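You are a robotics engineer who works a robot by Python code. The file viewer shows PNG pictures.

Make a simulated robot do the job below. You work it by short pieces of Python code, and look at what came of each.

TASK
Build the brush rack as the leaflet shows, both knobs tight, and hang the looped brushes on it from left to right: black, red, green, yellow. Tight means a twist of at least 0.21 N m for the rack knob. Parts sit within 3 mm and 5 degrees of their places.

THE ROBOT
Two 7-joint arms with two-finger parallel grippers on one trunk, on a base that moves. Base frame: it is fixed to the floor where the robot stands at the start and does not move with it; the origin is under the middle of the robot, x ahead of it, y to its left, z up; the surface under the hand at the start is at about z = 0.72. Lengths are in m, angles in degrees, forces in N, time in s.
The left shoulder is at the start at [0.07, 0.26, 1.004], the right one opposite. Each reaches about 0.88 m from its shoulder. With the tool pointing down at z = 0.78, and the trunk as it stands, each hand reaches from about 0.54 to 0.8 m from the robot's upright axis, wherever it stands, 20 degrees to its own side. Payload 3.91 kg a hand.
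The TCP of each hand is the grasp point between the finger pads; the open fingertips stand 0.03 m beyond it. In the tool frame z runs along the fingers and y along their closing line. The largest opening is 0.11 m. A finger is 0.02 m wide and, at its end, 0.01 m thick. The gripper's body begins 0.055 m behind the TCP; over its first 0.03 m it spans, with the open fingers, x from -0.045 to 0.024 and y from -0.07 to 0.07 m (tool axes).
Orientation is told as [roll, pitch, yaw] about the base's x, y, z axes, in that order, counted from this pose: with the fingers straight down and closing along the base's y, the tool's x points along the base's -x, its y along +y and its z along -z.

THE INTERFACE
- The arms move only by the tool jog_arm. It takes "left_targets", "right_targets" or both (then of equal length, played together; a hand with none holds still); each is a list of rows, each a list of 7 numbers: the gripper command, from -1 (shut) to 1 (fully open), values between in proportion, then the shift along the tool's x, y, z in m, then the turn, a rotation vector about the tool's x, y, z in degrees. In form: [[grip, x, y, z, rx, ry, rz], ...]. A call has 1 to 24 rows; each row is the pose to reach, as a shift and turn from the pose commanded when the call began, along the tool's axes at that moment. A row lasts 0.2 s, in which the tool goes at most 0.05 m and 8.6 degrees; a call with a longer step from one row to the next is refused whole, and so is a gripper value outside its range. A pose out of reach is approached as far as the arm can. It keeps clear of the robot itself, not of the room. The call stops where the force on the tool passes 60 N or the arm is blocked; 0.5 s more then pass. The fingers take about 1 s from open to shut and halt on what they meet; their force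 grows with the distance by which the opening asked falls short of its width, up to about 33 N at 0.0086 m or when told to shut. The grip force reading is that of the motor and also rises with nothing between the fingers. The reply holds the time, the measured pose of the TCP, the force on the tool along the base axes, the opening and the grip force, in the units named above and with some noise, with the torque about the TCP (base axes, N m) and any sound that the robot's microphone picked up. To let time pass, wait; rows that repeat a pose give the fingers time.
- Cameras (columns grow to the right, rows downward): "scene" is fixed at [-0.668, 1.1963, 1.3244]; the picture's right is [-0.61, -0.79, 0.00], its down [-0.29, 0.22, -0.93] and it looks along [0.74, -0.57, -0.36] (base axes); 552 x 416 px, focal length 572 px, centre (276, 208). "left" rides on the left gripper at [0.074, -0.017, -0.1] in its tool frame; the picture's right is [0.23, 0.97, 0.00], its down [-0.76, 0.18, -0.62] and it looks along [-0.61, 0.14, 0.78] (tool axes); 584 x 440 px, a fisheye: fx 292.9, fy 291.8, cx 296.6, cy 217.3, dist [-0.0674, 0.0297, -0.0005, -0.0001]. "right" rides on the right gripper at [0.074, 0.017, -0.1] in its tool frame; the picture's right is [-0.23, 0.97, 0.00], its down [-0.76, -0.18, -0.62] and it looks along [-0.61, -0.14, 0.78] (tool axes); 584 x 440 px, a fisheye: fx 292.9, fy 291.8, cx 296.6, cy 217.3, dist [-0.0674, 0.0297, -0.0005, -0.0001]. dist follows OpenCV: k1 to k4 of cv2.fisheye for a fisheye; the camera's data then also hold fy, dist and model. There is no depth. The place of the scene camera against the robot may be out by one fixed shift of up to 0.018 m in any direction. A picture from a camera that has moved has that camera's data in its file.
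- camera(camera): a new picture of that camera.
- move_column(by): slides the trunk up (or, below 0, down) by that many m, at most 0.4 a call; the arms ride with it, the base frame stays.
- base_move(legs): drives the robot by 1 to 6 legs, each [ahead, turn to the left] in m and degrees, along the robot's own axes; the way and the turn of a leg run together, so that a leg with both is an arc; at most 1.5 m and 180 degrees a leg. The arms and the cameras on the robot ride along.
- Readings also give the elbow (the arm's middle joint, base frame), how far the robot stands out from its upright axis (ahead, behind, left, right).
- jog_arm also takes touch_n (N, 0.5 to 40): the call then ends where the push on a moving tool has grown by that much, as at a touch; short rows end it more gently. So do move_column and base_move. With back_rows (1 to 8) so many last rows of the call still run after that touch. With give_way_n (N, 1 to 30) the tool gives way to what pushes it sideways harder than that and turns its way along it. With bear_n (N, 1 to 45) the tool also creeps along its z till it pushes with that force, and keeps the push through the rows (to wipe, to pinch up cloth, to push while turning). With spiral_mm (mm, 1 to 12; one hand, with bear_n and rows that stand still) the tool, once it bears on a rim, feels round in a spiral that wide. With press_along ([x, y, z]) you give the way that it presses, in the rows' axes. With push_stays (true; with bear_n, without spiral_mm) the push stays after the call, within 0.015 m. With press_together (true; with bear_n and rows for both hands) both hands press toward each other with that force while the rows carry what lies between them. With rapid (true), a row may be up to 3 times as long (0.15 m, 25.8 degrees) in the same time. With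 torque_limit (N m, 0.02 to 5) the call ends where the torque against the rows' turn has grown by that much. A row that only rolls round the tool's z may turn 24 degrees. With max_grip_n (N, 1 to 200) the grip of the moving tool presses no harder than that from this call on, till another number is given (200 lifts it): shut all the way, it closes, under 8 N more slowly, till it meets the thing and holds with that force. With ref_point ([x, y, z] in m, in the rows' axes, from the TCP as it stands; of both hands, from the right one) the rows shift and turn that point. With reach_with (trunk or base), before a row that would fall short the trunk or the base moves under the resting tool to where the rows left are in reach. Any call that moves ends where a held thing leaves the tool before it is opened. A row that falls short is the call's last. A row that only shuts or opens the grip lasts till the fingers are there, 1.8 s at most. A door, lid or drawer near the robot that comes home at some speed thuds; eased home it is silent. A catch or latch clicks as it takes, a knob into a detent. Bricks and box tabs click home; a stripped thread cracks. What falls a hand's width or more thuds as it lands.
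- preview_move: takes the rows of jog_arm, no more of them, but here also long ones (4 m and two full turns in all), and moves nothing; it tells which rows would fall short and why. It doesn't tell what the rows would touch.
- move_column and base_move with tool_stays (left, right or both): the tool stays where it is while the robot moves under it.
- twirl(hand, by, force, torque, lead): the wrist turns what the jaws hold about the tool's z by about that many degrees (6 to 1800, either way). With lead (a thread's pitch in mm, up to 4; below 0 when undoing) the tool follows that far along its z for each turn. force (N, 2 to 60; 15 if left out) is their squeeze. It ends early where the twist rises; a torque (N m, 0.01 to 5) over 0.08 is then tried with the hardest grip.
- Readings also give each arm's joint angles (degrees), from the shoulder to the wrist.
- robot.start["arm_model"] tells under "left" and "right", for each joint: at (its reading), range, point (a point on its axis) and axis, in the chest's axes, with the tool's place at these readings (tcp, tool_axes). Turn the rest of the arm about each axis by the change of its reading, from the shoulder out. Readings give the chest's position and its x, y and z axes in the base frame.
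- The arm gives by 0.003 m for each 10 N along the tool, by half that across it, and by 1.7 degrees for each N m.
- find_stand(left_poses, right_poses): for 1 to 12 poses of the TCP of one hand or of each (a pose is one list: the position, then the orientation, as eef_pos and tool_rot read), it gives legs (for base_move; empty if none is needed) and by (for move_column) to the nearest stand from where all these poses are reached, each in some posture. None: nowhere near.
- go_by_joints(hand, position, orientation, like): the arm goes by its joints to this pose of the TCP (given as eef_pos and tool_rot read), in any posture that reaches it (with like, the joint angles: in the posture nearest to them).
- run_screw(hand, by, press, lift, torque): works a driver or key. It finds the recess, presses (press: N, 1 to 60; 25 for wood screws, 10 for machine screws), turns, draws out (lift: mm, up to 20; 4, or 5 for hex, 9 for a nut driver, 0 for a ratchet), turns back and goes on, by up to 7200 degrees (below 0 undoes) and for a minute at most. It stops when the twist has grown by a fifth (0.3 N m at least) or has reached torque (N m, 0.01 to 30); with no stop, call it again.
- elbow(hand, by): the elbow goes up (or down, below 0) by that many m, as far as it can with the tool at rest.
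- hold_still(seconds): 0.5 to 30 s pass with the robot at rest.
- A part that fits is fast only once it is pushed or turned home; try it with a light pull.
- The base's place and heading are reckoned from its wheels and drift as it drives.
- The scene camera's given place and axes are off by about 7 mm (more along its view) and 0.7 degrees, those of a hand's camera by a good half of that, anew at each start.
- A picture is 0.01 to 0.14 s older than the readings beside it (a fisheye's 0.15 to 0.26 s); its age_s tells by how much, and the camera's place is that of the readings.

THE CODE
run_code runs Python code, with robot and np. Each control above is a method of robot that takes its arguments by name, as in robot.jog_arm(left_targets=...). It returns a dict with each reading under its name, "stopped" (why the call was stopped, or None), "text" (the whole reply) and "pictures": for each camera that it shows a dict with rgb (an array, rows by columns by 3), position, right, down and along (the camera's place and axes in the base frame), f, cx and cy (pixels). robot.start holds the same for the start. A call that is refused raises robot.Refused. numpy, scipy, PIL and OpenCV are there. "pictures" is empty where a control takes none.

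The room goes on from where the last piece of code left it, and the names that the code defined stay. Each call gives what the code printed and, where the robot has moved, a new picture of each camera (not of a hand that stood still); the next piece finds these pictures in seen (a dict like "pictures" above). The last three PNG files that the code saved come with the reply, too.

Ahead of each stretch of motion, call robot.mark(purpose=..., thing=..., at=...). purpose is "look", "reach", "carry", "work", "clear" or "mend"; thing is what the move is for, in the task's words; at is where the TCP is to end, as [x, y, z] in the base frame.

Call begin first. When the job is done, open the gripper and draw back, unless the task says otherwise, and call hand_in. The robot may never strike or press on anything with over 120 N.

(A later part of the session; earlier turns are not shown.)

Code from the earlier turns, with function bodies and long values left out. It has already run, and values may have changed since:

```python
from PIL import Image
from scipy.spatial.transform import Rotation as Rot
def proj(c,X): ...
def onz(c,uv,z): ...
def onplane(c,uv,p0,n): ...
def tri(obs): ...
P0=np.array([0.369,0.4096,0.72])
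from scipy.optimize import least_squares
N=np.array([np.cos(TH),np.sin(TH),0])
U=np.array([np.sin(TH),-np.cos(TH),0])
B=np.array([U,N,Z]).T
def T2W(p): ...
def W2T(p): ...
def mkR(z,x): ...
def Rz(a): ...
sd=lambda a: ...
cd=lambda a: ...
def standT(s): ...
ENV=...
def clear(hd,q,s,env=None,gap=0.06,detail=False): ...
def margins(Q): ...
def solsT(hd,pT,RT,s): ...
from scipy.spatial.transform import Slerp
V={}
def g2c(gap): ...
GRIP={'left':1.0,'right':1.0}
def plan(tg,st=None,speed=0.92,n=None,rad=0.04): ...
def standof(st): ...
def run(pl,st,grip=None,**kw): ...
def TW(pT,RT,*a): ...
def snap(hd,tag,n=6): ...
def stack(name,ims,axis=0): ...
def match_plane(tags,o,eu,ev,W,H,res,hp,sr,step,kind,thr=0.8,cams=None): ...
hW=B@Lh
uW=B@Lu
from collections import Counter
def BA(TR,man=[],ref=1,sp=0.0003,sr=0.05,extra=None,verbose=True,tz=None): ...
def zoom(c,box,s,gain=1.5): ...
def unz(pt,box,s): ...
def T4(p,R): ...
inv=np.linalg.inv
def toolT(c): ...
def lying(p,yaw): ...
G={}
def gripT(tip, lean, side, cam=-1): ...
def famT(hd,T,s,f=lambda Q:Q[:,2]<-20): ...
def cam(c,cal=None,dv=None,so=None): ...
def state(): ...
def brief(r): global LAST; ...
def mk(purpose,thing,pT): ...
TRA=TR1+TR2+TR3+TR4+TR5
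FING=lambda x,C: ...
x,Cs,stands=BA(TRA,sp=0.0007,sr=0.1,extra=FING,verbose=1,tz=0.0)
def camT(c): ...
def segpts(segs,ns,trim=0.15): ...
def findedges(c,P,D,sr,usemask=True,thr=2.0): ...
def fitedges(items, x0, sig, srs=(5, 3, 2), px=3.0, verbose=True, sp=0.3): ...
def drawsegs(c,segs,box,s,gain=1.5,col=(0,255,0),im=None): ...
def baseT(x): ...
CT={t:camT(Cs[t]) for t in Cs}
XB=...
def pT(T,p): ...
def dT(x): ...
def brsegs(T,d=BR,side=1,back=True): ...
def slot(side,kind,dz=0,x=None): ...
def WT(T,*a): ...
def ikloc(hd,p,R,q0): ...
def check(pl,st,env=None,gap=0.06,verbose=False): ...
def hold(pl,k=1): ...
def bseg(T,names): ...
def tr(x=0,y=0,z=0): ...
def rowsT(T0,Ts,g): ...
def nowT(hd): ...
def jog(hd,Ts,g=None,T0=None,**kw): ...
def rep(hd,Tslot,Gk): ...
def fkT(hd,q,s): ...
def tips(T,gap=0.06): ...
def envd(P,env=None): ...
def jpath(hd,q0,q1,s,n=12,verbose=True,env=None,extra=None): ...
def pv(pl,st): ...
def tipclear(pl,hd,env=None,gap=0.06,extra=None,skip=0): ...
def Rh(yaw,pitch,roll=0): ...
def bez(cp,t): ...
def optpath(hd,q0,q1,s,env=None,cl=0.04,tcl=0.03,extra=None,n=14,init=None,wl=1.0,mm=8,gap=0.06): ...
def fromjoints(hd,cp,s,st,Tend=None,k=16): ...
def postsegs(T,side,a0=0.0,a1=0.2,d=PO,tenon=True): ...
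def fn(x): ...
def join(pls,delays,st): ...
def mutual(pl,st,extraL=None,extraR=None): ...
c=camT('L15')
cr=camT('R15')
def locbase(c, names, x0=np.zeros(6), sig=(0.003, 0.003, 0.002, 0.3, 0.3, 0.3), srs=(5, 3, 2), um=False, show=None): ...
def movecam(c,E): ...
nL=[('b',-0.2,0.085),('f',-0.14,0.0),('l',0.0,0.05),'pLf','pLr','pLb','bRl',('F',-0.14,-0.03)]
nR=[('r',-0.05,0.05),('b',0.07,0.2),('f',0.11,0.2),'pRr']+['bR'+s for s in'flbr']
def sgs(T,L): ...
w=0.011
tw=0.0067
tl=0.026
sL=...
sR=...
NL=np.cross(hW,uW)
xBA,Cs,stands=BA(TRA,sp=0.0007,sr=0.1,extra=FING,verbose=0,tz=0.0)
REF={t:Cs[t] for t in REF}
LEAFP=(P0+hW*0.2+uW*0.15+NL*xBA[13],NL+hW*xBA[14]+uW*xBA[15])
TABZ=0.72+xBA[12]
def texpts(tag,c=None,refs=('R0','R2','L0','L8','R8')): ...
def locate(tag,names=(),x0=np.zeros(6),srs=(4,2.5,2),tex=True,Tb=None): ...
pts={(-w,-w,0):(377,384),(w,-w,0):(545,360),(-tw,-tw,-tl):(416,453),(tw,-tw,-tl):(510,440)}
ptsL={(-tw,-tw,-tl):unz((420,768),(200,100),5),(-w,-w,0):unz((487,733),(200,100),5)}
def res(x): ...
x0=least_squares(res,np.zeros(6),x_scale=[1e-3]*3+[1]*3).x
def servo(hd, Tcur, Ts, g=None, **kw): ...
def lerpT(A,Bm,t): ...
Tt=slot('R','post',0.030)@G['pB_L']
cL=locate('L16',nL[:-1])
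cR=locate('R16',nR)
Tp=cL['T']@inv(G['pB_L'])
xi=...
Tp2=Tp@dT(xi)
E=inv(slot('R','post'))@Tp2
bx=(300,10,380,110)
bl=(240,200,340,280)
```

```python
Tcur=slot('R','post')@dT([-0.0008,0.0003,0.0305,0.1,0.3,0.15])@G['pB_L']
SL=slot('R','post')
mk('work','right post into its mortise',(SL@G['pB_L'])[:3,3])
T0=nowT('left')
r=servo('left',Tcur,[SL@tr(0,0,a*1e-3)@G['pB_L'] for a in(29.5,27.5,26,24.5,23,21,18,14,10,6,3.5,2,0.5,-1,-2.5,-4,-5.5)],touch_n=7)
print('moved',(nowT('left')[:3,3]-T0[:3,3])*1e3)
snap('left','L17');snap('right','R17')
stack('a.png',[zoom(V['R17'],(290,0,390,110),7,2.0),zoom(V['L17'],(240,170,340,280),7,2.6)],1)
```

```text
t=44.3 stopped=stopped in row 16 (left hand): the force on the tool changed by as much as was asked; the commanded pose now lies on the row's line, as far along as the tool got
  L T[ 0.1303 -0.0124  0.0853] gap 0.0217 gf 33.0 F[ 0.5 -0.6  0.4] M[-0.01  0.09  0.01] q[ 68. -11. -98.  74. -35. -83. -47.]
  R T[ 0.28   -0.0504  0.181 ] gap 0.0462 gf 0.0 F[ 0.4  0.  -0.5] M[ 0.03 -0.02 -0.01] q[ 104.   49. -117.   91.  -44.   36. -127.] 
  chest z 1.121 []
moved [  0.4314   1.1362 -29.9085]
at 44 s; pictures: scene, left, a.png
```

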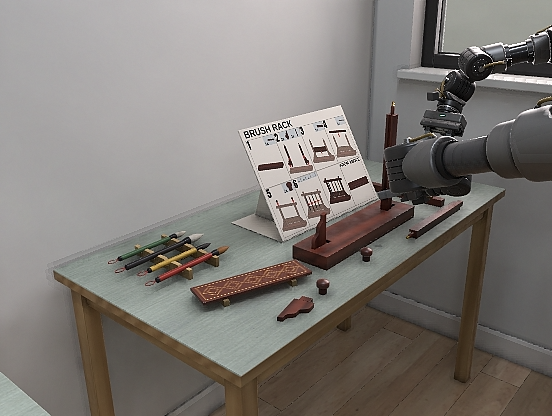

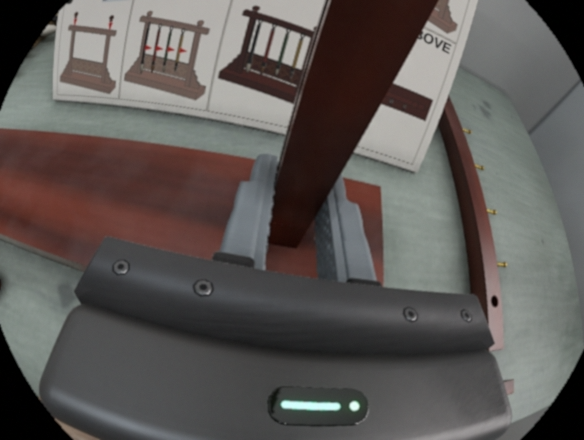

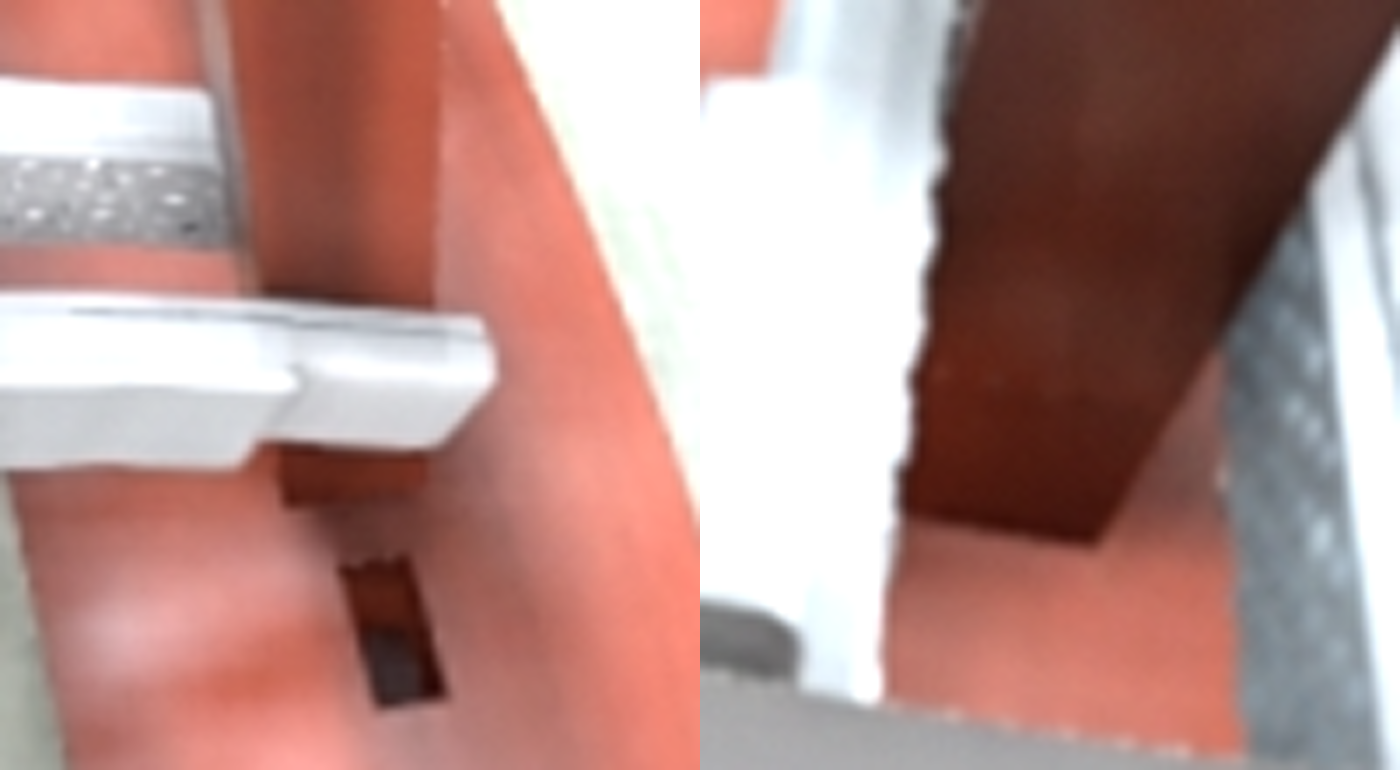

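```python
cR=locate('R17',[('r',-0.05,0.05),('b',0.07,0.2),('f',0.15,0.2)]+['bR'+s for s in'flbr']);cL=locate('L17',[('b',-0.17,0.085),('f',-0.1,0.0),('r',0.0,0.05)])
print('shoulder corners on the base plane',onz(cR,unz((281,506),(290,0),7),XB[3]),onz(cL,unz((1098-700,546),(240,170),7),XB[3]),'expected',pT(SL,(-w,-w,0)))
print('tri',tri([(cR,unz((281,506),(290,0),7)),(cL,unz((1098-700,546),(240,170),7))]))
ENV['postR']=(pT(SL,(0,0,0.135)),(0.011,0.011,0.135),Rz(XB[2]))
cR15=locate('R15',nR)
def fnA(x):
    T=lying([x[0],x[1],0.011],x[2]);return sgs(T,[((w,w,0.0),(w,w,0.2)),((w,w,0),(w,-w,0)),((tw,tw,-tl),(tw,-tw,-tl)),((tw,tw,-0.003),(tw,tw,-tl)),((w,-w,0.0),(w,-w,0.2))])
xA=fitedges([(CT['R0'],lambda x:fnA(x)[:4],True),(CT['R7'],lambda x:fnA(x)[1:],True)],[0.337,-0.114,0],[0.004,0.004,1],srs=(4,2,1.5))
def fnB(x):
    T=lying([x[0],x[1],0.005],x[2]);return brsegs(T)[:6]+sgs(T,[((0.005,0.022,0),(0.005,0.022,0.026)),((0.005,-0.022,0),(0.005,-0.022,0.017))])
xB2=fitedges([(CT['L8'],fnB,True)],[-0.358,-0.098,11],[0.004,0.004,4],srs=(4,2,1.5))
stack('a.png',[drawsegs(CT['L8'],fnB(xB2),(140,70,240,170),7),drawsegs(CT['R7'],fnA(xA),(40,10,140,110+0),7) if False else drawsegs(CT['R7'],fnA(xA),(40,50,140,150),7)],1)
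print('knob1',tri([(CT['L8'],(208,159)),(camT(locate('L12',[('b',-0.1,0.15),('f',-0.19,-0.13)]+['pL'+s for s in'flbr']) ) if False else camT('L11'),(50,318))]))
```

```text
R17 {'leaf': 86, 'table': 33} tex only [ 0.16  1.64  0.61 -0.01 -0.05 -0.01] all [ 0.57  1.89  0.95 -0.07 -0.    0.02] res tex 0.15 edge 0.21
L17 {'leaf': 137, 'table': 223} tex only [-1.82  1.41 -1.34  0.12 -0.02 -0.08] all [-1.68  1.65 -1.03  0.04 -0.01 -0.06] res tex 0.13 edge 0.06
shoulder corners on the base plane [ 0.1423 -0.0106  0.0328] [ 0.1436 -0.01    0.0328] expected [ 0.1434 -0.0108  0.0328]
tri (array([ 0.1433, -0.0108,  0.0347]), [array([ 0., -0.]), array([0., 0.])])
R15 {'leaf': 85, 'table': 33} tex only [-0.05  2.21  0.1  -0.06 -0.05 -0.01] all [ 0.36  2.42  0.36 -0.1  -0.    0.03] res tex 0.14 edge 0.16
x [ 0.3362 -0.1137 -0.2795] 
+- [0.0002 0.0002 0.1481] [(30, 0.19), (29, 0.14)]
x [-0.3581 -0.0967 12.7744] 
+- [0.0003 0.0002 0.3233] [(24, 0.18)]
knob1 (array([-0.2963, -0.0982,  0.0229]), [array([-0.,  0.]), array([ 0. , -0.2])])
at 44 s; pictures: a.png
```

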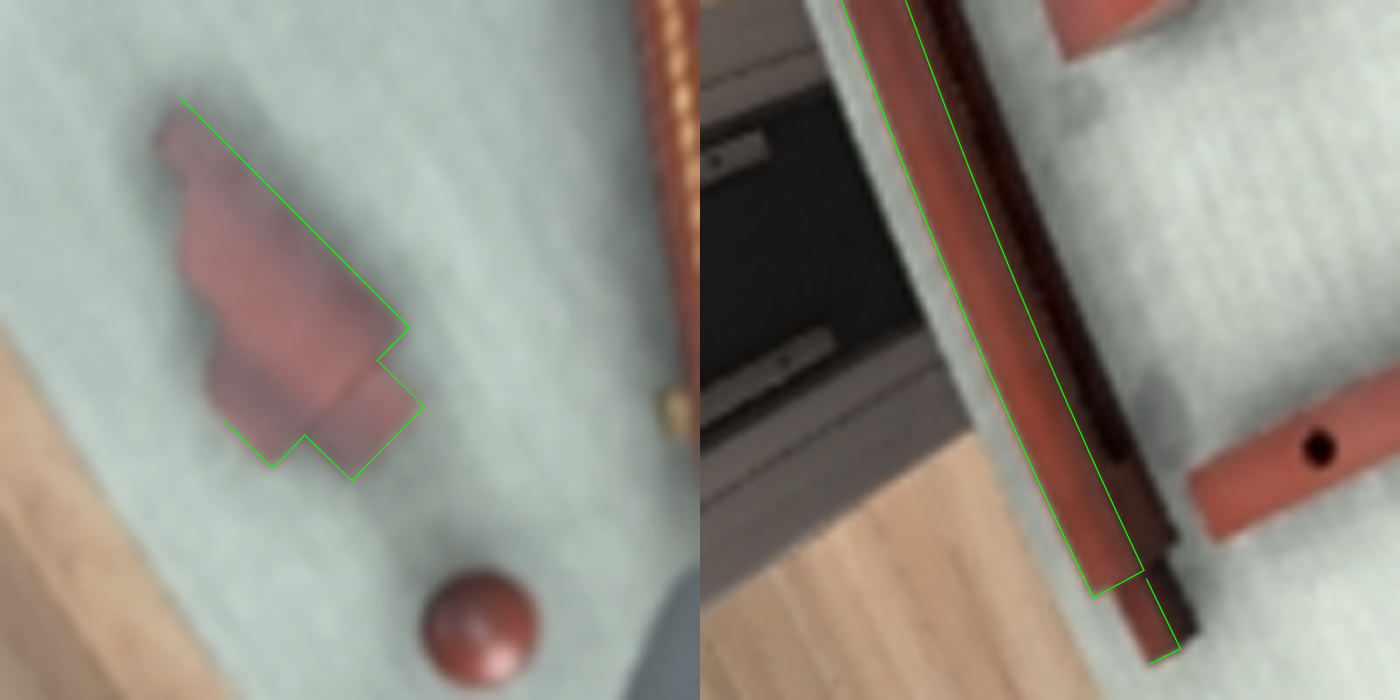

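```python
ENV['knob1']=((-0.296,-0.098,0.016),(0.014,0.014,0.016),None);ENV['knob2']=((-0.111,-0.088,0.016),(0.014,0.014,0.016),None)
ENV['panel']=((-0.372,0.033,0.01),(0.128,0.035,0.01),Rz(-19.5))
G['br2']=gripT([-0.004,0,0.0115],0,1);G['pA']=gripT([-0.0055,0,0.094],30,1)
TB2=lying([xB2[0],xB2[1],0.005],xB2[2]);TA=lying([xA[0],xA[1],0.011],xA[2])
TLpre=TB2@G['br2']@tr(0,0,-0.05);TRpre=TA@G['pA']@tr(0,0,-0.05)
st=state();s=standof(st);TL0=toolT(st['left']);TR0=toolT(st['right'])
Ta=TL0@tr(0,0,-0.045)
def simple(hd,wps,st,speed=0.9,**k):
    pl,_=plan({hd:wps},st,speed=speed);check(pl,st,**k);return pl
for mid in([-0.12,-0.08,0.2],[-0.15,-0.06,0.18]):
    Rm=lerpT(Ta,TLpre,0.55)[:3,:3]
    plL=simple('left',[WT(Ta,0.02),TW(mid,Rm,0.15),WT(TLpre@tr(0.02,0,-0.06),0.05),WT(TLpre)],st);tipclear(plL,'left',skip=2);pv(plL,st)
plR=simple('right',[WT(TRpre@tr(0,0,-0.04),0.04),WT(TRpre)],st);tipclear(plR,'right');pv(plR,st)
pl=join({**plL,**plR},{'right':max(0,len(plL['left'][0])-len(plR['right'][0]))},st);mutual(pl,st)
```

```text
left rows 19 min margin 0 max step 39 clear 0.027 knob1/15 row 18 bad [5, 6, 7, 8, 9, 10, 11, 12, 13, 14, 15, 16, 17, 18] end q [  18.    1.   19.  106.   -9. -115.  -87.]
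  tips 0.011 postR row 2
preview: left hand would fall short: row 7, 8, 9, 10, 11, 12, 13, 14, 15, 16, 17, 18, 19 (row 7: joint 6 at its end (1 is at the shoulder); short by 0.028 m and 7.0 degrees; another posture of the arm reaches the last pose; with reach_with the robot looks for a place from which the rows are in reach)
left rows 19 min margin 0 max step 36 clear 0.027 knob1/15 row 18 bad [6, 7, 8, 9, 10, 11, 12, 13, 14, 15, 16, 17, 18] end q [  16.    8.    7.  105.   12. -115.  -96.]
  tips 0.010 postR row 2
preview: left hand would fall short: row 7, 8, 9, 10, 11, 12, 13, 14, 15, 16, 17, 18, 19 (row 7: joint 6 at its end (1 is at the shoulder); short by 0.007 m and 2.0 degrees; another posture of the arm reaches the last pose; with reach_with the robot looks for a place from which the rows are in reach)
right rows 12 min margin 7 max step 7 clear 0.034 postR/10 row 5 bad [] end q [ 103.   -1. -135.   94.  -75.   11.  -92.]
  tips 0.031 base row 11
preview: right hand would fall short: row 9, 10, 11, 12 (row 9: the arm would meet the other arm; short by 0.01 m and 5.0 degrees; the last pose is in reach with the trunk moved by -0.1 m; with reach_with the robot looks for a place from which the rows are in reach)
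  hand to hand [0.067 0.077 0.105 0.131 0.155 0.181 0.211 0.253 0.289 0.304 0.311 0.324 0.332 0.34  0.348 0.357 0.353 0.344 0.341]
at 44 s; pictures: scene
```

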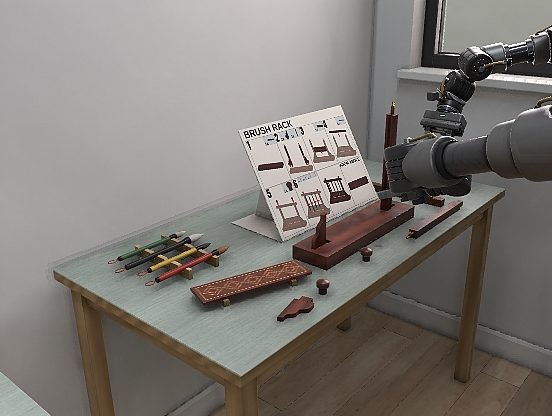

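```python
def ikT(hd,T,q,s):
    t,Rs=standT(s);return ikloc(hd,Rs.T@(T[:3,3]-t),Rs.T@T[:3,:3],q)
def goalq(hd,T,q0,s,env=None,f=None):
    Q=solsT(hd,T[:3,3],T[:3,:3],s)
    if f:Q=Q[f(Q)]
    cost=0.25*np.linalg.norm(Q-q0,axis=1)-2*np.minimum(margins(Q),25)
    for i in np.argsort(cost)[:30]:
        if clear(hd,Q[i],s,env)[0]>0.005:return Q[i]
    return Q[cost.argmin()]
def route(hd,st,pre,Tgoal,post=(),f=lambda Q:Q[:,2]<-75,**k):
    s=standof(st);q=st[hd]['q'];Ts=toolT(st[hd])
    for wp in pre:
        for t in(0.33,0.66,1):q,_=ikT(hd,lerpT(Ts,wp,t),q,s)
        Ts=wp
    q1=goalq(hd,Tgoal,q,s,k.get('env'),f);cp=optpath(hd,q,q1,s,**k);print('route',np.round(cp).tolist())
    st2={hd:dict(p=T2W(Ts[:3,3]),R=B@Ts[:3,:3])}
    return [WT(a,0.02) for a in pre]+fromjoints(hd,cp,s,st2,Tgoal)+[WT(a,0.02) for a in post]
wL=route('left',st,[Ta],TLpre@tr(0,0,-0.03),[TLpre],cl=0.05,tcl=0.04)
plL=simple('left',wL,st,verbose=True);tipclear(plL,'left',skip=2);pv(plL,st)
plR=simple('right',[TW([0.27,-0.11,0.17],lerpT(TR0,TRpre,0.4)[:3,:3],0.05),WT(TRpre@tr(0,0,-0.03),0.03),WT(TRpre)],st);tipclear(plR,'right')
pl=join({**plL,**plR},{'right':max(0,len(plL['left'][0])-len(plR['right'][0]))},st);mutual(pl,st);pv(pl,st)
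```

```text
route [[64.0, -9.0, -91.0, 84.0, -40.0, -94.0, -49.0], [159.0, 5.0, -213.0, 107.0, -99.0, -71.0, 202.0], [11.0, 60.0, 6.0, 153.0, -69.0, -147.0, 49.0], [107.0, 46.0, -125.0, 102.0, -66.0, 7.0, 67.0]]
    0 [ 67. -10. -95.  78. -37. -87. -47.] 0.052 postR 28
    1 [ 66.  -8. -94.  85. -38. -93. -46.] 0.065 postA 11
    2 [  73.   -5. -103.   89.  -33.  -91.  -36.] 0.052 postR 28
    3 [  79.   -4. -113.   91.  -27.  -91.  -26.] 0.039 postR 28
    4 [  85.   -1. -121.   95.  -22.  -90.  -16.] 0.046 postR 28
    5 [  91.    1. -130.   98.  -17.  -89.   -6.] 0.064 postR 23
    6 [  96.    3. -136.  101.  -12.  -89.    3.] 0.075 brL 13
    7 [ 100.    5. -142.  104.   -8.  -89.   12.] 0.059 brL 13
    8 [ 103.    6. -146.  107.   -5.  -89.   20.] 0.051 brL 11
    9 [ 105.    8. -147.  109.   -9.  -89.   33.] 0.047 brL 11
    10 [ 106.   10. -147.  112.  -14.  -89.   45.] 0.049 brL 27
    11 [ 106.   11. -147.  114.  -16.  -89.   54.] 0.051 brL 27
    12 [ 107.   13. -147.  117.  -17.  -89.   62.] 0.055 brL 27
    13 [ 107.   15. -146.  119.  -16.  -89.   67.] 0.062 brL 27
    14 [ 107.   19. -145.  122.  -15.  -89.   71.] 0.071 brL 27
    15 [ 105.   25. -141.  124.  -14.  -88.   70.] 0.079 brL 27
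    16 [  96.   41. -126.  126.  -10.  -82.   51.] 0.086 brL 27
    17 [ 50.  42. -51. 124. -71. -77.  55.] 0.092 brL 27
    18 [ 58.  43. -57. 122. -84. -67.  69.] 0.099 brL 27
    19 [ 61.  44. -60. 120. -83. -59.  67.] 0.098 knob1 27
    20 [ 64.  45. -63. 117. -83. -50.  66.] 0.090 knob1 27
    21 [ 67.  46. -67. 115. -83. -41.  64.] 0.084 knob1 27
    22 [ 71.  47. -72. 112. -83. -32.  63.] 0.083 knob1 27
    23 [ 76.  48. -78. 108. -83. -23.  62.] 0.084 knob1 27
    24 [ 82.  49. -85. 105. -83. -14.  63.] 0.097 knob1 27
    25 [ 89.  50. -93. 101. -83.  -5.  63.] 0.114 knob1 27
    26 [ 89.  50. -96.  98. -83.  -2.  62.] 0.111 knob1 27
    27 [ 88.  49. -98.  97. -81.  -2.  61.] 0.098 knob1 27
left rows 28 min margin 0 max step 75 clear 0.039 postR/28 row 3 bad [] end q [ 88.  49. -98.  97. -81.  -2.  61.]
  tips -0.008 postR row 2
preview: every row is in reach
right rows 12 min margin 7 max step 8 clear 0.043 postR/26 row 9 bad [] end q [ 103.   -1. -134.   94.  -75.   10.  -92.]
  tips 0.031 base row 11
  hand to hand [0.067 0.076 0.097 0.118 0.148 0.184 0.219 0.254 0.283 0.308 0.329 0.346 0.36  0.368 0.374 0.39  0.419 0.44  0.443 0.431 0.415 0.397 0.379 0.365
 0.357 0.339 0.336 0.343]
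preview: every row is in reach
at 44 s; pictures: scene
```

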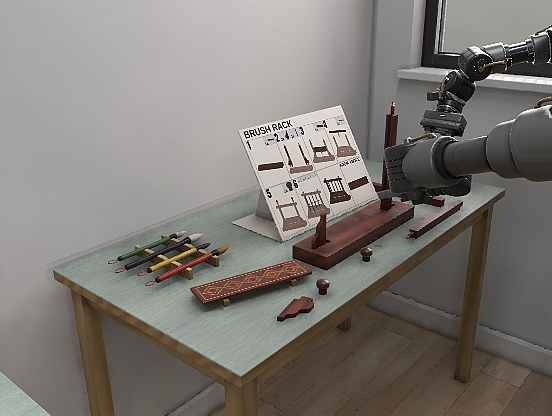

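```python
G['br2']=gripT([-0.004,0,0.0115],0,1,cam=1);TLpre=TB2@G['br2']@tr(0,0,-0.05)
Ta=TL0@tr(0,0,-0.05)
plL=simple('left',[WT(Ta,0.015),TW([0.0,-0.10,0.16],Rh(-32,32),0.1),TW([-0.22,-0.105,0.17],Rh(-66,62),0.15),WT(TLpre@tr(0,0,-0.045),0.04),WT(TLpre)],st,verbose=True);tipclear(plL,'left',gap=0.046,skip=1)
pl=join({**plL,**plR},{'right':max(0,len(plL['left'][0])-len(plR['right'][0]))},st);mutual(pl,st);ok=pv(pl,st)
def gripF(tip,lean):
    # face grip on a bracket, from the curved side, camera outward
    z=np.array([0,sd(lean),-cd(lean)]);x=np.array([0,-cd(lean),-sd(lean)]);return T4(np.array(tip)-0.03*z,mkR(z,x))
G['br2_R']=gripF([0,0.009,0.036],33)
s=standof(st)
print('ins',famT('right',slot('R','br')@G['br2_R'],s,lambda Q:Q[:,2]<-75))
for p in([-0.06,-0.12,0.17],[-0.03,-0.12,0.15],[-0.08,-0.14,0.15]):
    for yw in(135,150):
        T=lying(p,yw);print(p,yw,'L',famT('left',T@G['br2'],s,lambda Q:Q[:,2]<-75),'| R',famT('right',T@G['br2_R'],s,lambda Q:Q[:,2]<-75))
```

```text
0 [ 67. -10. -95.  78. -37. -87. -47.] 0.051 postR 28
    1 [ 63.  -8. -90.  86. -41. -94. -50.] 0.068 postA 11
    2 [ 62.  -1. -85.  98. -45. -92. -53.] 0.085 postA 15
    3 [ 60.   6. -80. 108. -49. -87. -58.] 0.102 postA 19
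    4 [ 54.  12. -68. 116. -56. -81. -66.] 0.121 knob2 11
    5 [ 49.  13. -52. 120. -84. -72. -57.] 0.121 knob2 11
    6 [ 55.  21. -55. 125. -83. -59. -57.] 0.130 knob2 11
    7 [ 57.  28. -53. 126. -81. -46. -62.] 0.121 brL 27
    8 [ 60.  34. -52. 126. -80. -35. -68.] 0.115 brL 27
    9 [ 62.  39. -52. 124. -81. -24. -74.] 0.114 brL 27
    10 [ 65.  43. -54. 120. -82. -15. -82.] 0.114 brL 27
    11 [ 70.  47. -58. 117. -83.  -8. -89.] 0.119 brL 27
    12 [ 76.  49. -67. 112. -83.  -2. -97.] 0.131 brL 27
    13 [  83.   51.  -77.  108.  -83.    1. -103.] 0.146 brL 27
    14 [  89.   51.  -88.  104.  -83.    2. -109.] 0.142 knob1 28
    15 [  93.   50.  -97.  100.  -83.    2. -116.] 0.133 knob1 28
    16 [  91.   49. -101.   98.  -81.   -0. -118.] 0.111 knob1 28
    17 [  91.   49. -102.   98.  -78.   -1. -118.] 0.098 knob1 28
left rows 18 min margin 0 max step 27 clear 0.051 postR/28 row 0 bad [] end q [  91.   49. -102.   98.  -78.   -1. -118.]
  tips 0.020 postR row 1
  hand to hand [0.067 0.074 0.112 0.149 0.173 0.204 0.236 0.271 0.308 0.325 0.329 0.328 0.326 0.324 0.323 0.313 0.305 0.312]
preview: every row is in reach
ins m 37 [  91.   30. -110.   76.  -45.   27.   54.] cl 0.026 postR/15
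[-0.06, -0.12, 0.17] 135 L m 25 [ 119.    4. -122.  104.  -54.   22.   54.] cl 0.147 postR/23 | R m 30 [  72.   34. -117.  114.   28.    2.  -28.] cl 0.067 postR/10
[-0.06, -0.12, 0.17] 150 L m 27 [ 118.    4. -120.  103.  -57.   21.   68.] cl 0.137 postR/23 | R m 41 [ 54.  35. -77. 103. -14.  25. -34.] cl 0.028 postR/10
[-0.03, -0.12, 0.15] 135 L m 24 [ 115.    1. -119.  100.  -58.   20.   54.] cl 0.127 postR/23 | R m 31 [  68.   38. -115.  113.   26.    8.  -30.] cl 0.067 postR/10
[-0.03, -0.12, 0.15] 150 L m 24 [ 114.    1. -118.   99.  -60.   19.   68.] cl 0.115 postR/23 | R m 43 [ 52.  38. -78. 101. -13.  30. -36.] cl 0.023 postR/10
[-0.08, -0.14, 0.15] 135 L m 26 [ 117.    7. -121.  110.  -55.   16.   56.] cl 0.175 postR/23 | R m 30 [  68.   31. -117.  114.   29.   -0.  -32.] cl 0.088 postA/10
[-0.08, -0.14, 0.15] 150 L m 26 [ 115.    8. -119.  109.  -58.   16.   70.] cl 0.165 postR/23 | R m 40 [  67.   32. -105.  104.   12.   22.  -28.] cl 0.055 postR/10
at 44 s; pictures: scene
```

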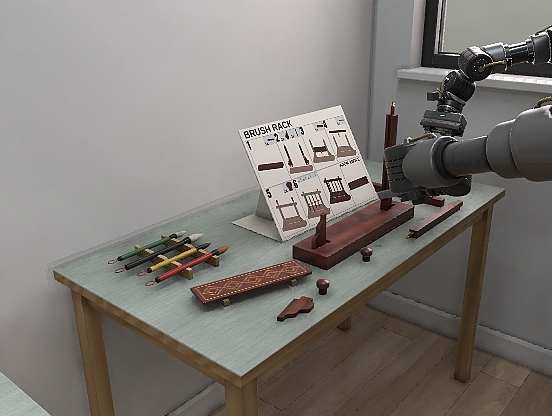

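```python
assert ok
mk('clear','right post',Ta[:3,3])
r=robot.jog_arm(left_targets=[[g2c(0.044),0,0,0,0,0,0]]);brief(r);GRIP['left']=g2c(0.044)
mk('reach','second bracket (left hand) and second post (right hand)',(TB2@G['br2'])[:3,3])
p2=hold(pl);n=len(p2['left'][0]);g=np.full(n,g2c(0.044));g[6:]=g2c(0.064)
r=run(p2,st,grip={'left':g})
snap('left','L18');snap('right','R18')
```

```text
t=45.0 stopped=None
  L T[ 0.1291 -0.0122  0.0857] gap 0.0438 gf 0.0 F[0.1 0.3 0.1] M[-0.01  0.02 -0.01] q[ 68. -11. -98.  74. -35. -83. -47.]
  R T[ 0.2801 -0.0502  0.1809] gap 0.0462 gf 0.1 F[-0.2 -0.2 -0.5] M[-0.01  0.03  0.01] q[ 104.   49. -117.   91.  -44.   36. -127.] 
  chest z 1.121 []
t=49.5 stopped=None
  L T[-0.37   -0.0985  0.0801] gap 0.0640 gf 0.1 F[-0.6 -0.4  0.3] M[ 0.02 -0.01  0.03] q[  99.   47. -117.   99.  -69.    3. -116.]
  R T[ 0.2011 -0.1143  0.075 ] gap 0.0462 gf 0.1 F[-0.2 -0.8 -0.4] M[-0.02  0.01 -0.04] q[ 102.   -1. -134.   95.  -76.   10.  -91.] 
  chest z 1.121 []
at 49 s; pictures: scene, right, left
```

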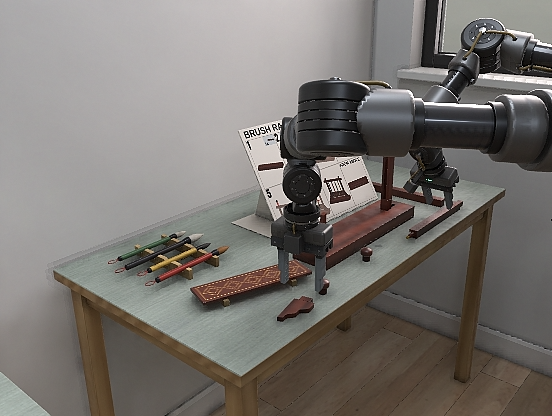

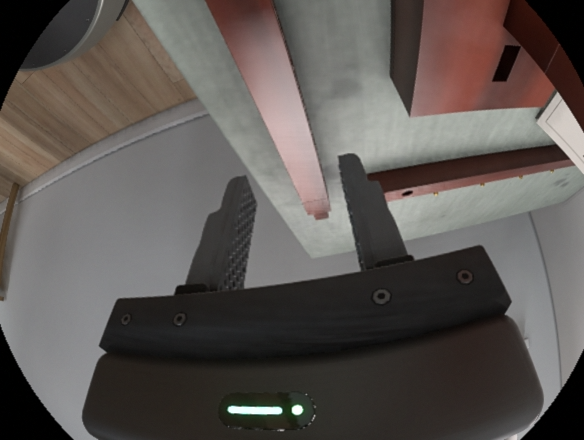

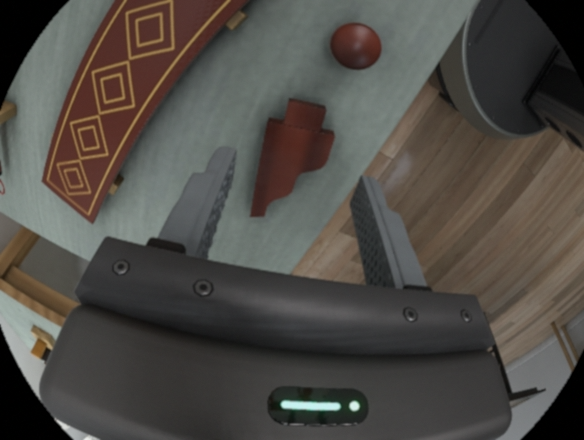

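```python
cL=locate('L18');cR=locate('R18',[('r',-0.05,0.05),('f',0.14,0.2)]+['bR'+s for s in'fbr'])
def fnB(x):
    T=lying([x[0],x[1],0.005+x[3]],x[2]);return sgs(T,[((0.005,0.022,0.002),(0.005,0.022,0.078)),((0.005,-0.022,0),(0.005,-0.022,0.017)),((0.005,0.022,0.0785),(0.005,0.012,0.0785)),((0.0047,0.0117,-0.016),(0.0047,0.0117,-0.002)),((0.005,0.022,0),(0.005,0.012,0)),((0.005,-0.022,0),(0.005,-0.012,0)),((0.0047,0.0117,-0.016),(0.0047,-0.0117,-0.016)),((-0.0047,0.0117,-0.016),(-0.0047,-0.0117,-0.016))])
xb=fitedges([(cL,fnB,False)],np.r_[xB2,0],[0.003,0.003,3,0.001],srs=(4,2,1.5))
def fnA(x):
    T=lying([x[0],x[1],0.011+x[3]],x[2]);return sgs(T,[((w,w,0.0),(w,w,0.19)),((w,-w,0.0),(w,-w,0.19)),((w,w,0),(w,tw,0)),((w,-w,0),(w,-tw,0)),((tw,tw,-tl),(tw,-tw,-tl))])
xa=fitedges([(cR,fnA,False)],np.r_[xA,0],[0.002,0.002,1,0.001],srs=(3,2,1.5))
stack('a.png',[drawsegs(cL,fnB(xb),(220,80,360,230),5),drawsegs(cR,fnA(xa),(220,80,360,230),5)],1)
print(cL['T'][:3,3],cR['T'][:3,3])
```

```text
L18 {'table': 4} tex only [0. 0. 0. 0. 0. 0.] all [0. 0. 0. 0. 0. 0.] res tex 1.08 edge -1.00
R18 {'table': 91} tex only [0.59 0.87 2.28 0.01 0.08 0.11] all [ 0.96  1.    3.83 -0.01  0.32  0.08] res tex 0.11 edge 0.05
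x [-0.3582 -0.0964 12.9773 -0.0003] 
+- [0.0002 0.0001 0.1475 0.0004] [(43, 0.12)]
x [ 0.3394 -0.115  -0.4669 -0.0019] 
+- [0.0012 0.0003 0.1174 0.0005] [(50, 0.38)]
[-0.371  -0.0989  0.0814] [ 0.2011 -0.1152  0.0726]
at 49 s; pictures: a.png
```

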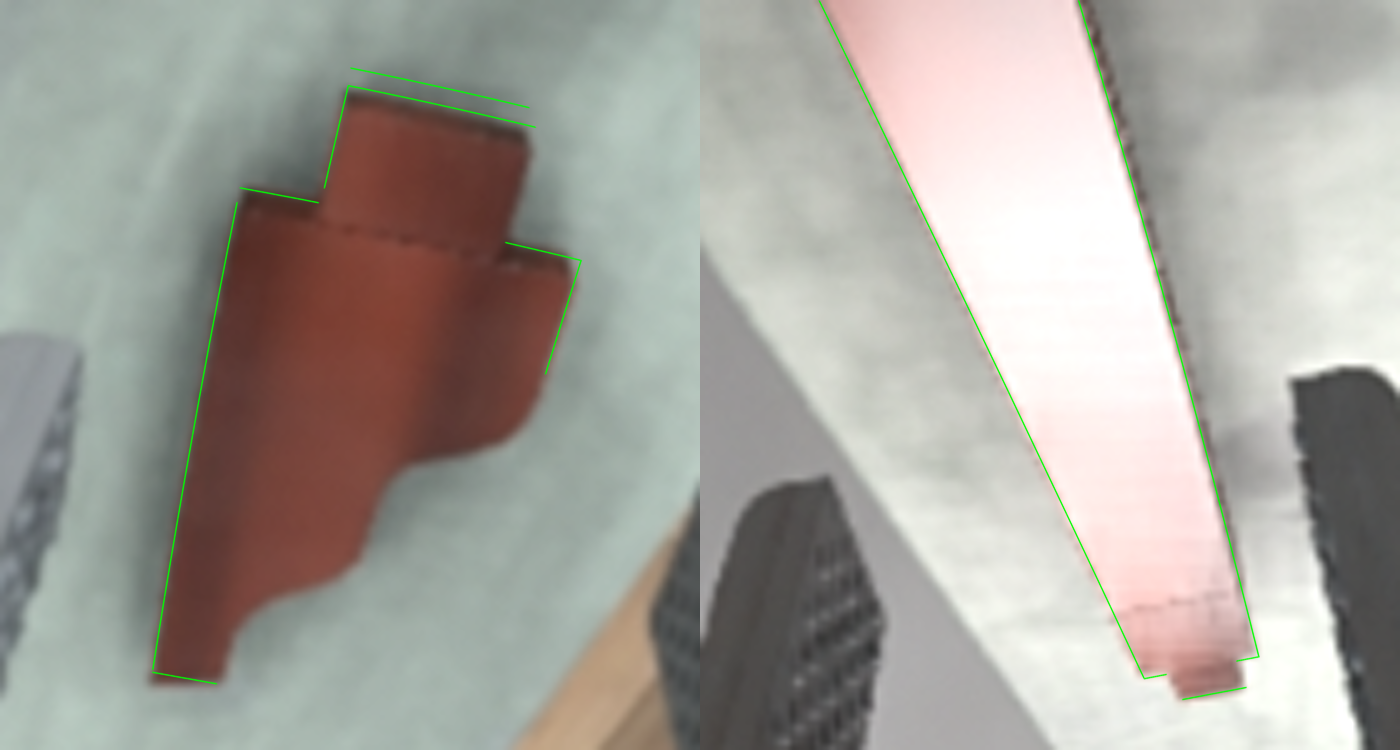

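```python
TB2=lying([xb[0]-0.0013,xb[1]-0.0003,0.005],xb[2]);TA=lying([0.3365,-0.1147,0.011],-0.4)
G['pA']=gripT([-0.004,0,0.094],30,1)
st=state()
for hd,c in(('left',cL),('right',cR)):st[hd]['p']=T2W(c['T'][:3,3]);st[hd]['R']=B@c['T'][:3,:3]
TLg=TB2@G['br2'];TRg=TA@G['pA']
pl,st=plan({'left':[WT(TLg@tr(0,0,-0.025),0.01),WT(TLg)],'right':[WT(TRg@tr(0,0,-0.025),0.01),WT(TRg)]},st,n=5)
if pv(pl,st):
    r=run(hold(pl),st,grip={hd:[GRIP[hd]]*5+[-1] for hd in pl})
    snap('left','L19');snap('right','R19')
```

```text
preview: every row is in reach
t=51.9 stopped=None
  L T[-0.3701 -0.0984  0.0301] gap 0.0431 gf 33.7 F[1.5 1.4 0.8] M[ 0.    0.01 -0.01] q[  92.   45. -118.   95.  -64.   -1. -118.]
  R T[ 0.228  -0.1131  0.035 ] gap 0.0212 gf 32.8 F[-0.2  0.7  2.5] M[ 0.03  0.02 -0.02] q[  98.    1. -138.   92.  -72.    6.  -94.] 
  chest z 1.122 []
at 52 s; pictures: scene, right, left
```

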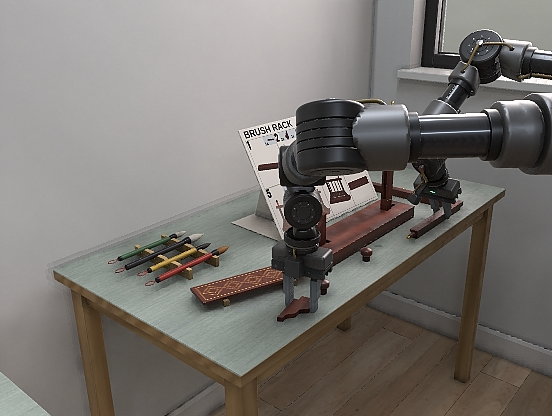

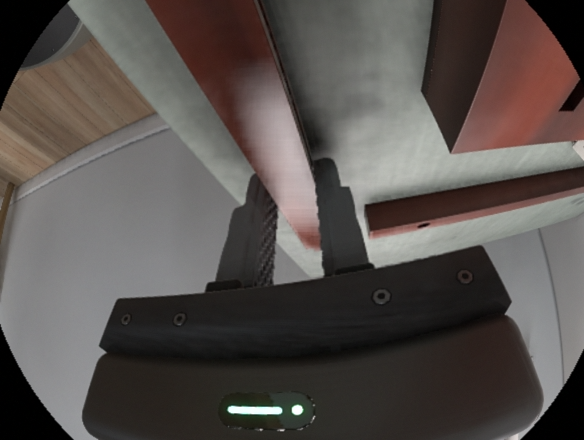

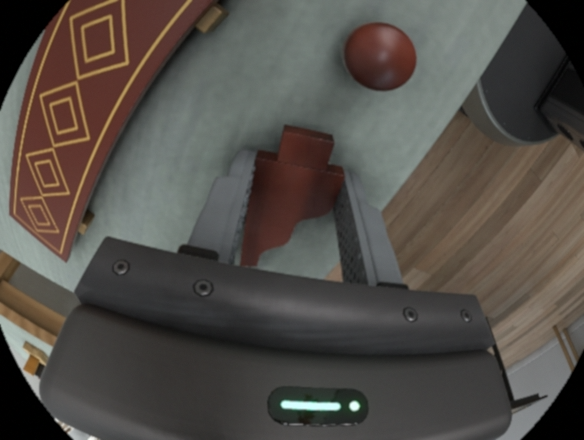

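```python
cR=locate('R19',[('r',-0.05,0.0),('f',0.145,0.2),('F',0.13,0.2)],x0=[0.0005,0.001,0.002,0,0,0])
def fnA(x):
    T=lying([x[0],x[1],0.011+x[3]],x[2]);return sgs(T,[((w,w,0.11),(w,w,0.175)),((w,-w,0.11),(w,-w,0.175)),((w,0.004,0),(w,-0.008,0))])
xa=fitedges([(cR,fnA,False)],[0.3365,-0.114,-0.4,0],[0.001,0.002,1,0.0005],srs=(4,2,1.5))
Gp=inv(lying([xa[0],xa[1],0.011+xa[3]],xa[2]))@cR['T'];print(Gp,G['pA']);G['pA']=Gp
cL=camT('L19');xb=fitedges([(cL,lambda x:[fnB(x)[i] for i in(3,4,5,6,7)]+sgs(lying([x[0],x[1],0.005+x[3]],x[2]),[((0.0047,-0.0117,-0.016),(0.0047,-0.0117,-0.002))]),False)],[-0.3595,-0.0967,13,0],[0.002,0.002,0.5,0.0005],srs=(3,2,1.5))
Gp=inv(lying([xb[0],xb[1],0.005+xb[3]],xb[2]))@cL['T'];print(Gp);G['br2']=Gp
stack('a.png',[drawsegs(cL,fnB(xb),(220,110,360,280),5,2),drawsegs(cR,fnA(xa),(220,110,360,280),5)],1)
ENV.pop('postA',None)
st=state();TR0=toolT(st['right']);TL0=toolT(st['left'])
SL=slot('L','post');TRp=SL@tr(0,0.004,0.026+0.014)@G['pA']
exP=[np.r_[pT(inv(G['pA']),(0,0,a)),0.013] for a in np.arange(-0.026,0.275,0.02)]
Tm1=lerpT(TR0,TRp,0.3);Tm1[:3,3]=[0.19,-0.13,0.17];Tm2=lerpT(TR0,TRp,0.75);Tm2[:3,3]=[0.0,-0.10,0.215]
plR=simple('right',[WT(tr(0,-0.005,0.05)@TR0,0.03),WT(Tm1,0.1),WT(Tm2,0.1),WT(tr(0.012,-0.005,0.02)@TRp,0.03),WT(TRp)],st,verbose=True,speed=0.85);tipclear(plR,'right',gap=0.022,extra=[e[:3] for e in exP],skip=1)
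TLw=lying([-0.30,-0.15,0.15],135)@G['br2']
plL=simple('left',[WT(tr(0,0,0.05)@TL0,0.03),WT(TLw)],st,speed=0.8)
pl=join({**plL,**plR},{},st);mutual(pl,st,None,exP);ok=pv(pl,st)
```

```text
R19 {'table': 5} tex only [0.5 1.  2.  0.  0.  0. ] all [-0.59  1.01  3.77 -0.22  0.27  0.15] res tex 0.20 edge 0.03
x [ 0.3354 -0.1156 -0.7409 -0.0005] 
+- [0.0008 0.0006 0.2064 0.0002] [(32, 0.1)]
[[-0.5026 -0.0038 -0.8645  0.0222]
 [-0.0117  0.9999  0.0025 -0.0001]
 [ 0.8645  0.0114 -0.5026  0.1065]
 [ 0.      0.      0.      1.    ]] [[-0.5    0.    -0.866  0.022]
 [ 0.     1.     0.     0.   ]
 [ 0.866  0.    -0.5    0.109]
 [ 0.     0.     0.     1.   ]]
x [-0.3611 -0.0967 13.278  -0.0005] 
+- [0.0002 0.0001 0.2037 0.0004] [(37, 0.2)]
[[-0.0023 -0.0009 -1.      0.0262]
 [-0.0077 -1.      0.0009  0.0004]
 [-1.      0.0077  0.0023  0.0098]
 [ 0.      0.      0.      1.    ]]
    0 [ 100.    2. -137.   94.  -73.    7.  -93.] 0.049 postR 26
    1 [ 105.    3. -135.   99.  -74.    9.  -91.] 0.053 postR 26
    2 [ 108.    6. -132.  104.  -73.    7.  -84.] 0.058 postR 26
    3 [ 110.    9. -129.  108.  -72.    6.  -77.] 0.064 postR 26
    4 [ 112.   11. -127.  112.  -71.    4.  -70.] 0.067 postR 10
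    5 [ 113.   13. -124.  115.  -70.    2.  -62.] 0.068 postR 10
    6 [ 115.   13. -122.  118.  -69.   -1.  -55.] 0.070 postR 10
    7 [ 115.   13. -120.  119.  -69.   -4.  -47.] 0.073 postR 10
    8 [ 115.   11. -118.  120.  -68.   -7.  -39.] 0.076 postR 25
    9 [ 115.    9. -117.  120.  -68.  -10.  -31.] 0.079 postR 25
    10 [ 115.    6. -116.  120.  -69.  -14.  -22.] 0.083 postR 25
    11 [ 116.    2. -115.  119.  -70.  -18.  -14.] 0.091 postR 25
    12 [ 116.   -2. -115.  118.  -71.  -21.   -5.] 0.101 postR 25
    13 [ 115.   -6. -115.  115.  -72.  -24.    2.] 0.113 postR 25
    14 [ 115.  -11. -116.  110.  -74.  -27.    9.] 0.126 postR 25
    15 [ 113.  -15. -117.  104.  -75.  -30.   15.] 0.141 postR 25
    16 [ 111.  -20. -118.   95.  -75.  -32.   19.] 0.133 head 2
    17 [ 104.  -23. -114.   84.  -80.  -39.   18.] 0.121 brL 27
    18 [  94.  -23. -105.   74.  -84.  -51.   10.] 0.104 brL 27
    19 [  89.  -23. -101.   69.  -84.  -57.    4.] 0.092 brL 27
right rows 20 min margin 0 max step 12 clear 0.049 postR/26 row 0 bad [18, 19] end q [  89.  -23. -101.   69.  -84.  -57.    4.]
  tips 0.014 base row 19
left rows 21 min margin 8 max step 8 clear 0.070 knob1/28 row 0 bad [] end q [ 111.   44. -113.  121.  -76.    9.   30.]
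  hand to hand [0.341 0.339 0.325 0.315 0.308 0.302 0.297 0.291 0.285 0.271 0.259 0.248 0.235 0.209 0.175 0.141 0.107 0.072 0.054 0.048 0.047]
preview: every row is in reach
at 52 s; pictures: scene, a.png
```

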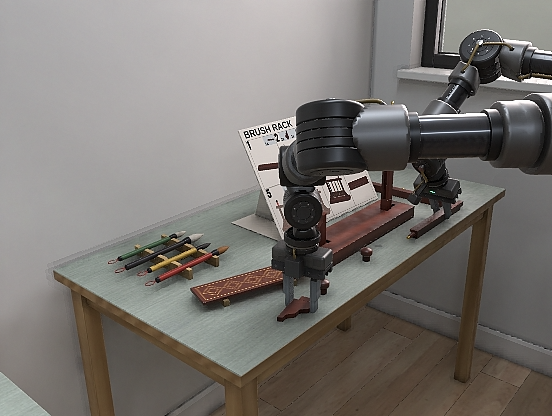

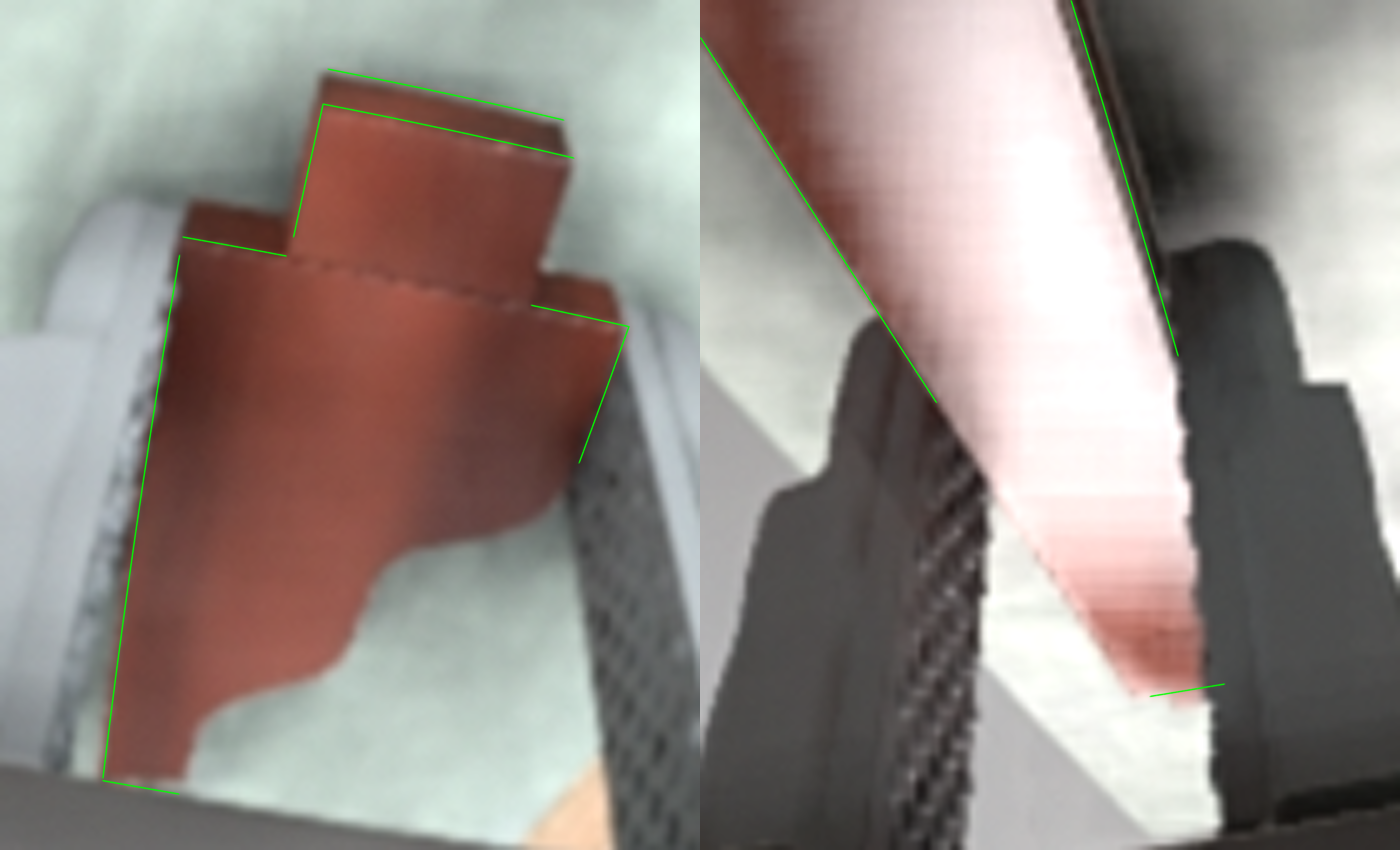

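```python
G['pA']=T4([0.0222,0,0.107],mkR((-0.8645,0,-0.5026),(-0.5026,0,0.8645)))
TRp=SL@tr(0,0.004,0.026+0.014)@G['pA'];exP=[np.r_[pT(inv(G['pA']),(0,0,a)),0.013] for a in np.arange(-0.026,0.275,0.02)]
for y1,p1,y2,p2 in((80,75,45,40),(85,70,50,35)):
    plR=simple('right',[WT(tr(0,-0.005,0.05)@TR0,0.03),TW([0.19,-0.125,0.17],Rh(y1,p1),0.15),TW([0.02,-0.10,0.21],Rh(y2,p2),0.15),WT(tr(0.012,-0.005,0.02)@TRp,0.03),WT(TRp)],st,speed=0.88);tipclear(plR,'right',gap=0.022,extra=[e[:3] for e in exP],skip=1)
check(plR,st,verbose=True)
pl=join({**plL,**plR},{},st);mutual(pl,st,None,exP);ok=pv(pl,st)
```

```text
right rows 22 min margin 0 max step 15 clear 0.049 postR/26 row 0 bad [20, 21] end q [  89.  -23. -101.   70.  -84.  -57.    5.]
  tips 0.014 base row 21
right rows 23 min margin 0 max step 17 clear 0.049 postR/26 row 0 bad [21, 22] end q [  89.  -23. -101.   70.  -84.  -57.    5.]
  tips 0.014 base row 22
    0 [ 100.    2. -137.   94.  -73.    7.  -93.] 0.049 postR 26
    1 [ 105.    4. -134.   99.  -74.    9.  -92.] 0.053 postR 26
    2 [ 107.    9. -131.  103.  -70.    9.  -92.] 0.056 postR 26
    3 [ 109.   15. -129.  106.  -67.    8.  -93.] 0.060 postR 26
    4 [ 110.   20. -126.  109.  -63.    9.  -94.] 0.065 postR 26
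    5 [ 111.   25. -124.  111.  -59.    9.  -94.] 0.068 postR 10
    6 [ 111.   29. -122.  113.  -55.    9.  -94.] 0.068 postR 10
    7 [ 110.   33. -119.  114.  -52.    8.  -92.] 0.068 postR 10
    8 [ 109.   36. -117.  116.  -47.    5.  -90.] 0.065 postR 25
    9 [ 107.   37. -115.  118.  -43.    2.  -86.] 0.061 postR 25
    10 [ 105.   38. -113.  120.  -40.   -4.  -81.] 0.059 postR 25
    11 [ 103.   37. -111.  122.  -36.  -11.  -76.] 0.060 postR 25
    12 [ 101.   34. -110.  123.  -34.  -19.  -71.] 0.062 postR 25
    13 [ 100.   31. -109.  124.  -33.  -28.  -65.] 0.066 postR 25
    14 [  99.   26. -108.  123.  -34.  -37.  -57.] 0.074 postR 25
    15 [  99.   19. -109.  121.  -38.  -45.  -46.] 0.086 postR 25
    16 [ 100.   11. -109.  118.  -46.  -51.  -31.] 0.101 postR 25
    17 [ 101.    3. -109.  113.  -58.  -53.  -13.] 0.118 postR 25
    18 [ 101.   -5. -108.  105.  -70.  -53.    1.] 0.137 postR 25
    19 [ 100.  -13. -108.   96.  -77.  -50.   10.] 0.133 brL 27
    20 [  99.  -20. -109.   85.  -82.  -47.   15.] 0.120 brL 27
    21 [  94.  -23. -106.   74.  -84.  -51.   11.] 0.105 brL 27
    22 [  89.  -23. -101.   70.  -84.  -57.    5.] 0.093 brL 27
right rows 23 min margin 0 max step 17 clear 0.049 postR/26 row 0 bad [21, 22] end q [  89.  -23. -101.   70.  -84.  -57.    5.]
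  hand to hand [0.341 0.339 0.327 0.32  0.319 0.322 0.326 0.326 0.32  0.314 0.306 0.292 0.277 0.263 0.237 0.212 0.184 0.152 0.123 0.094 0.066 0.051 0.047]
preview: every row is in reach
at 52 s; pictures: scene
```

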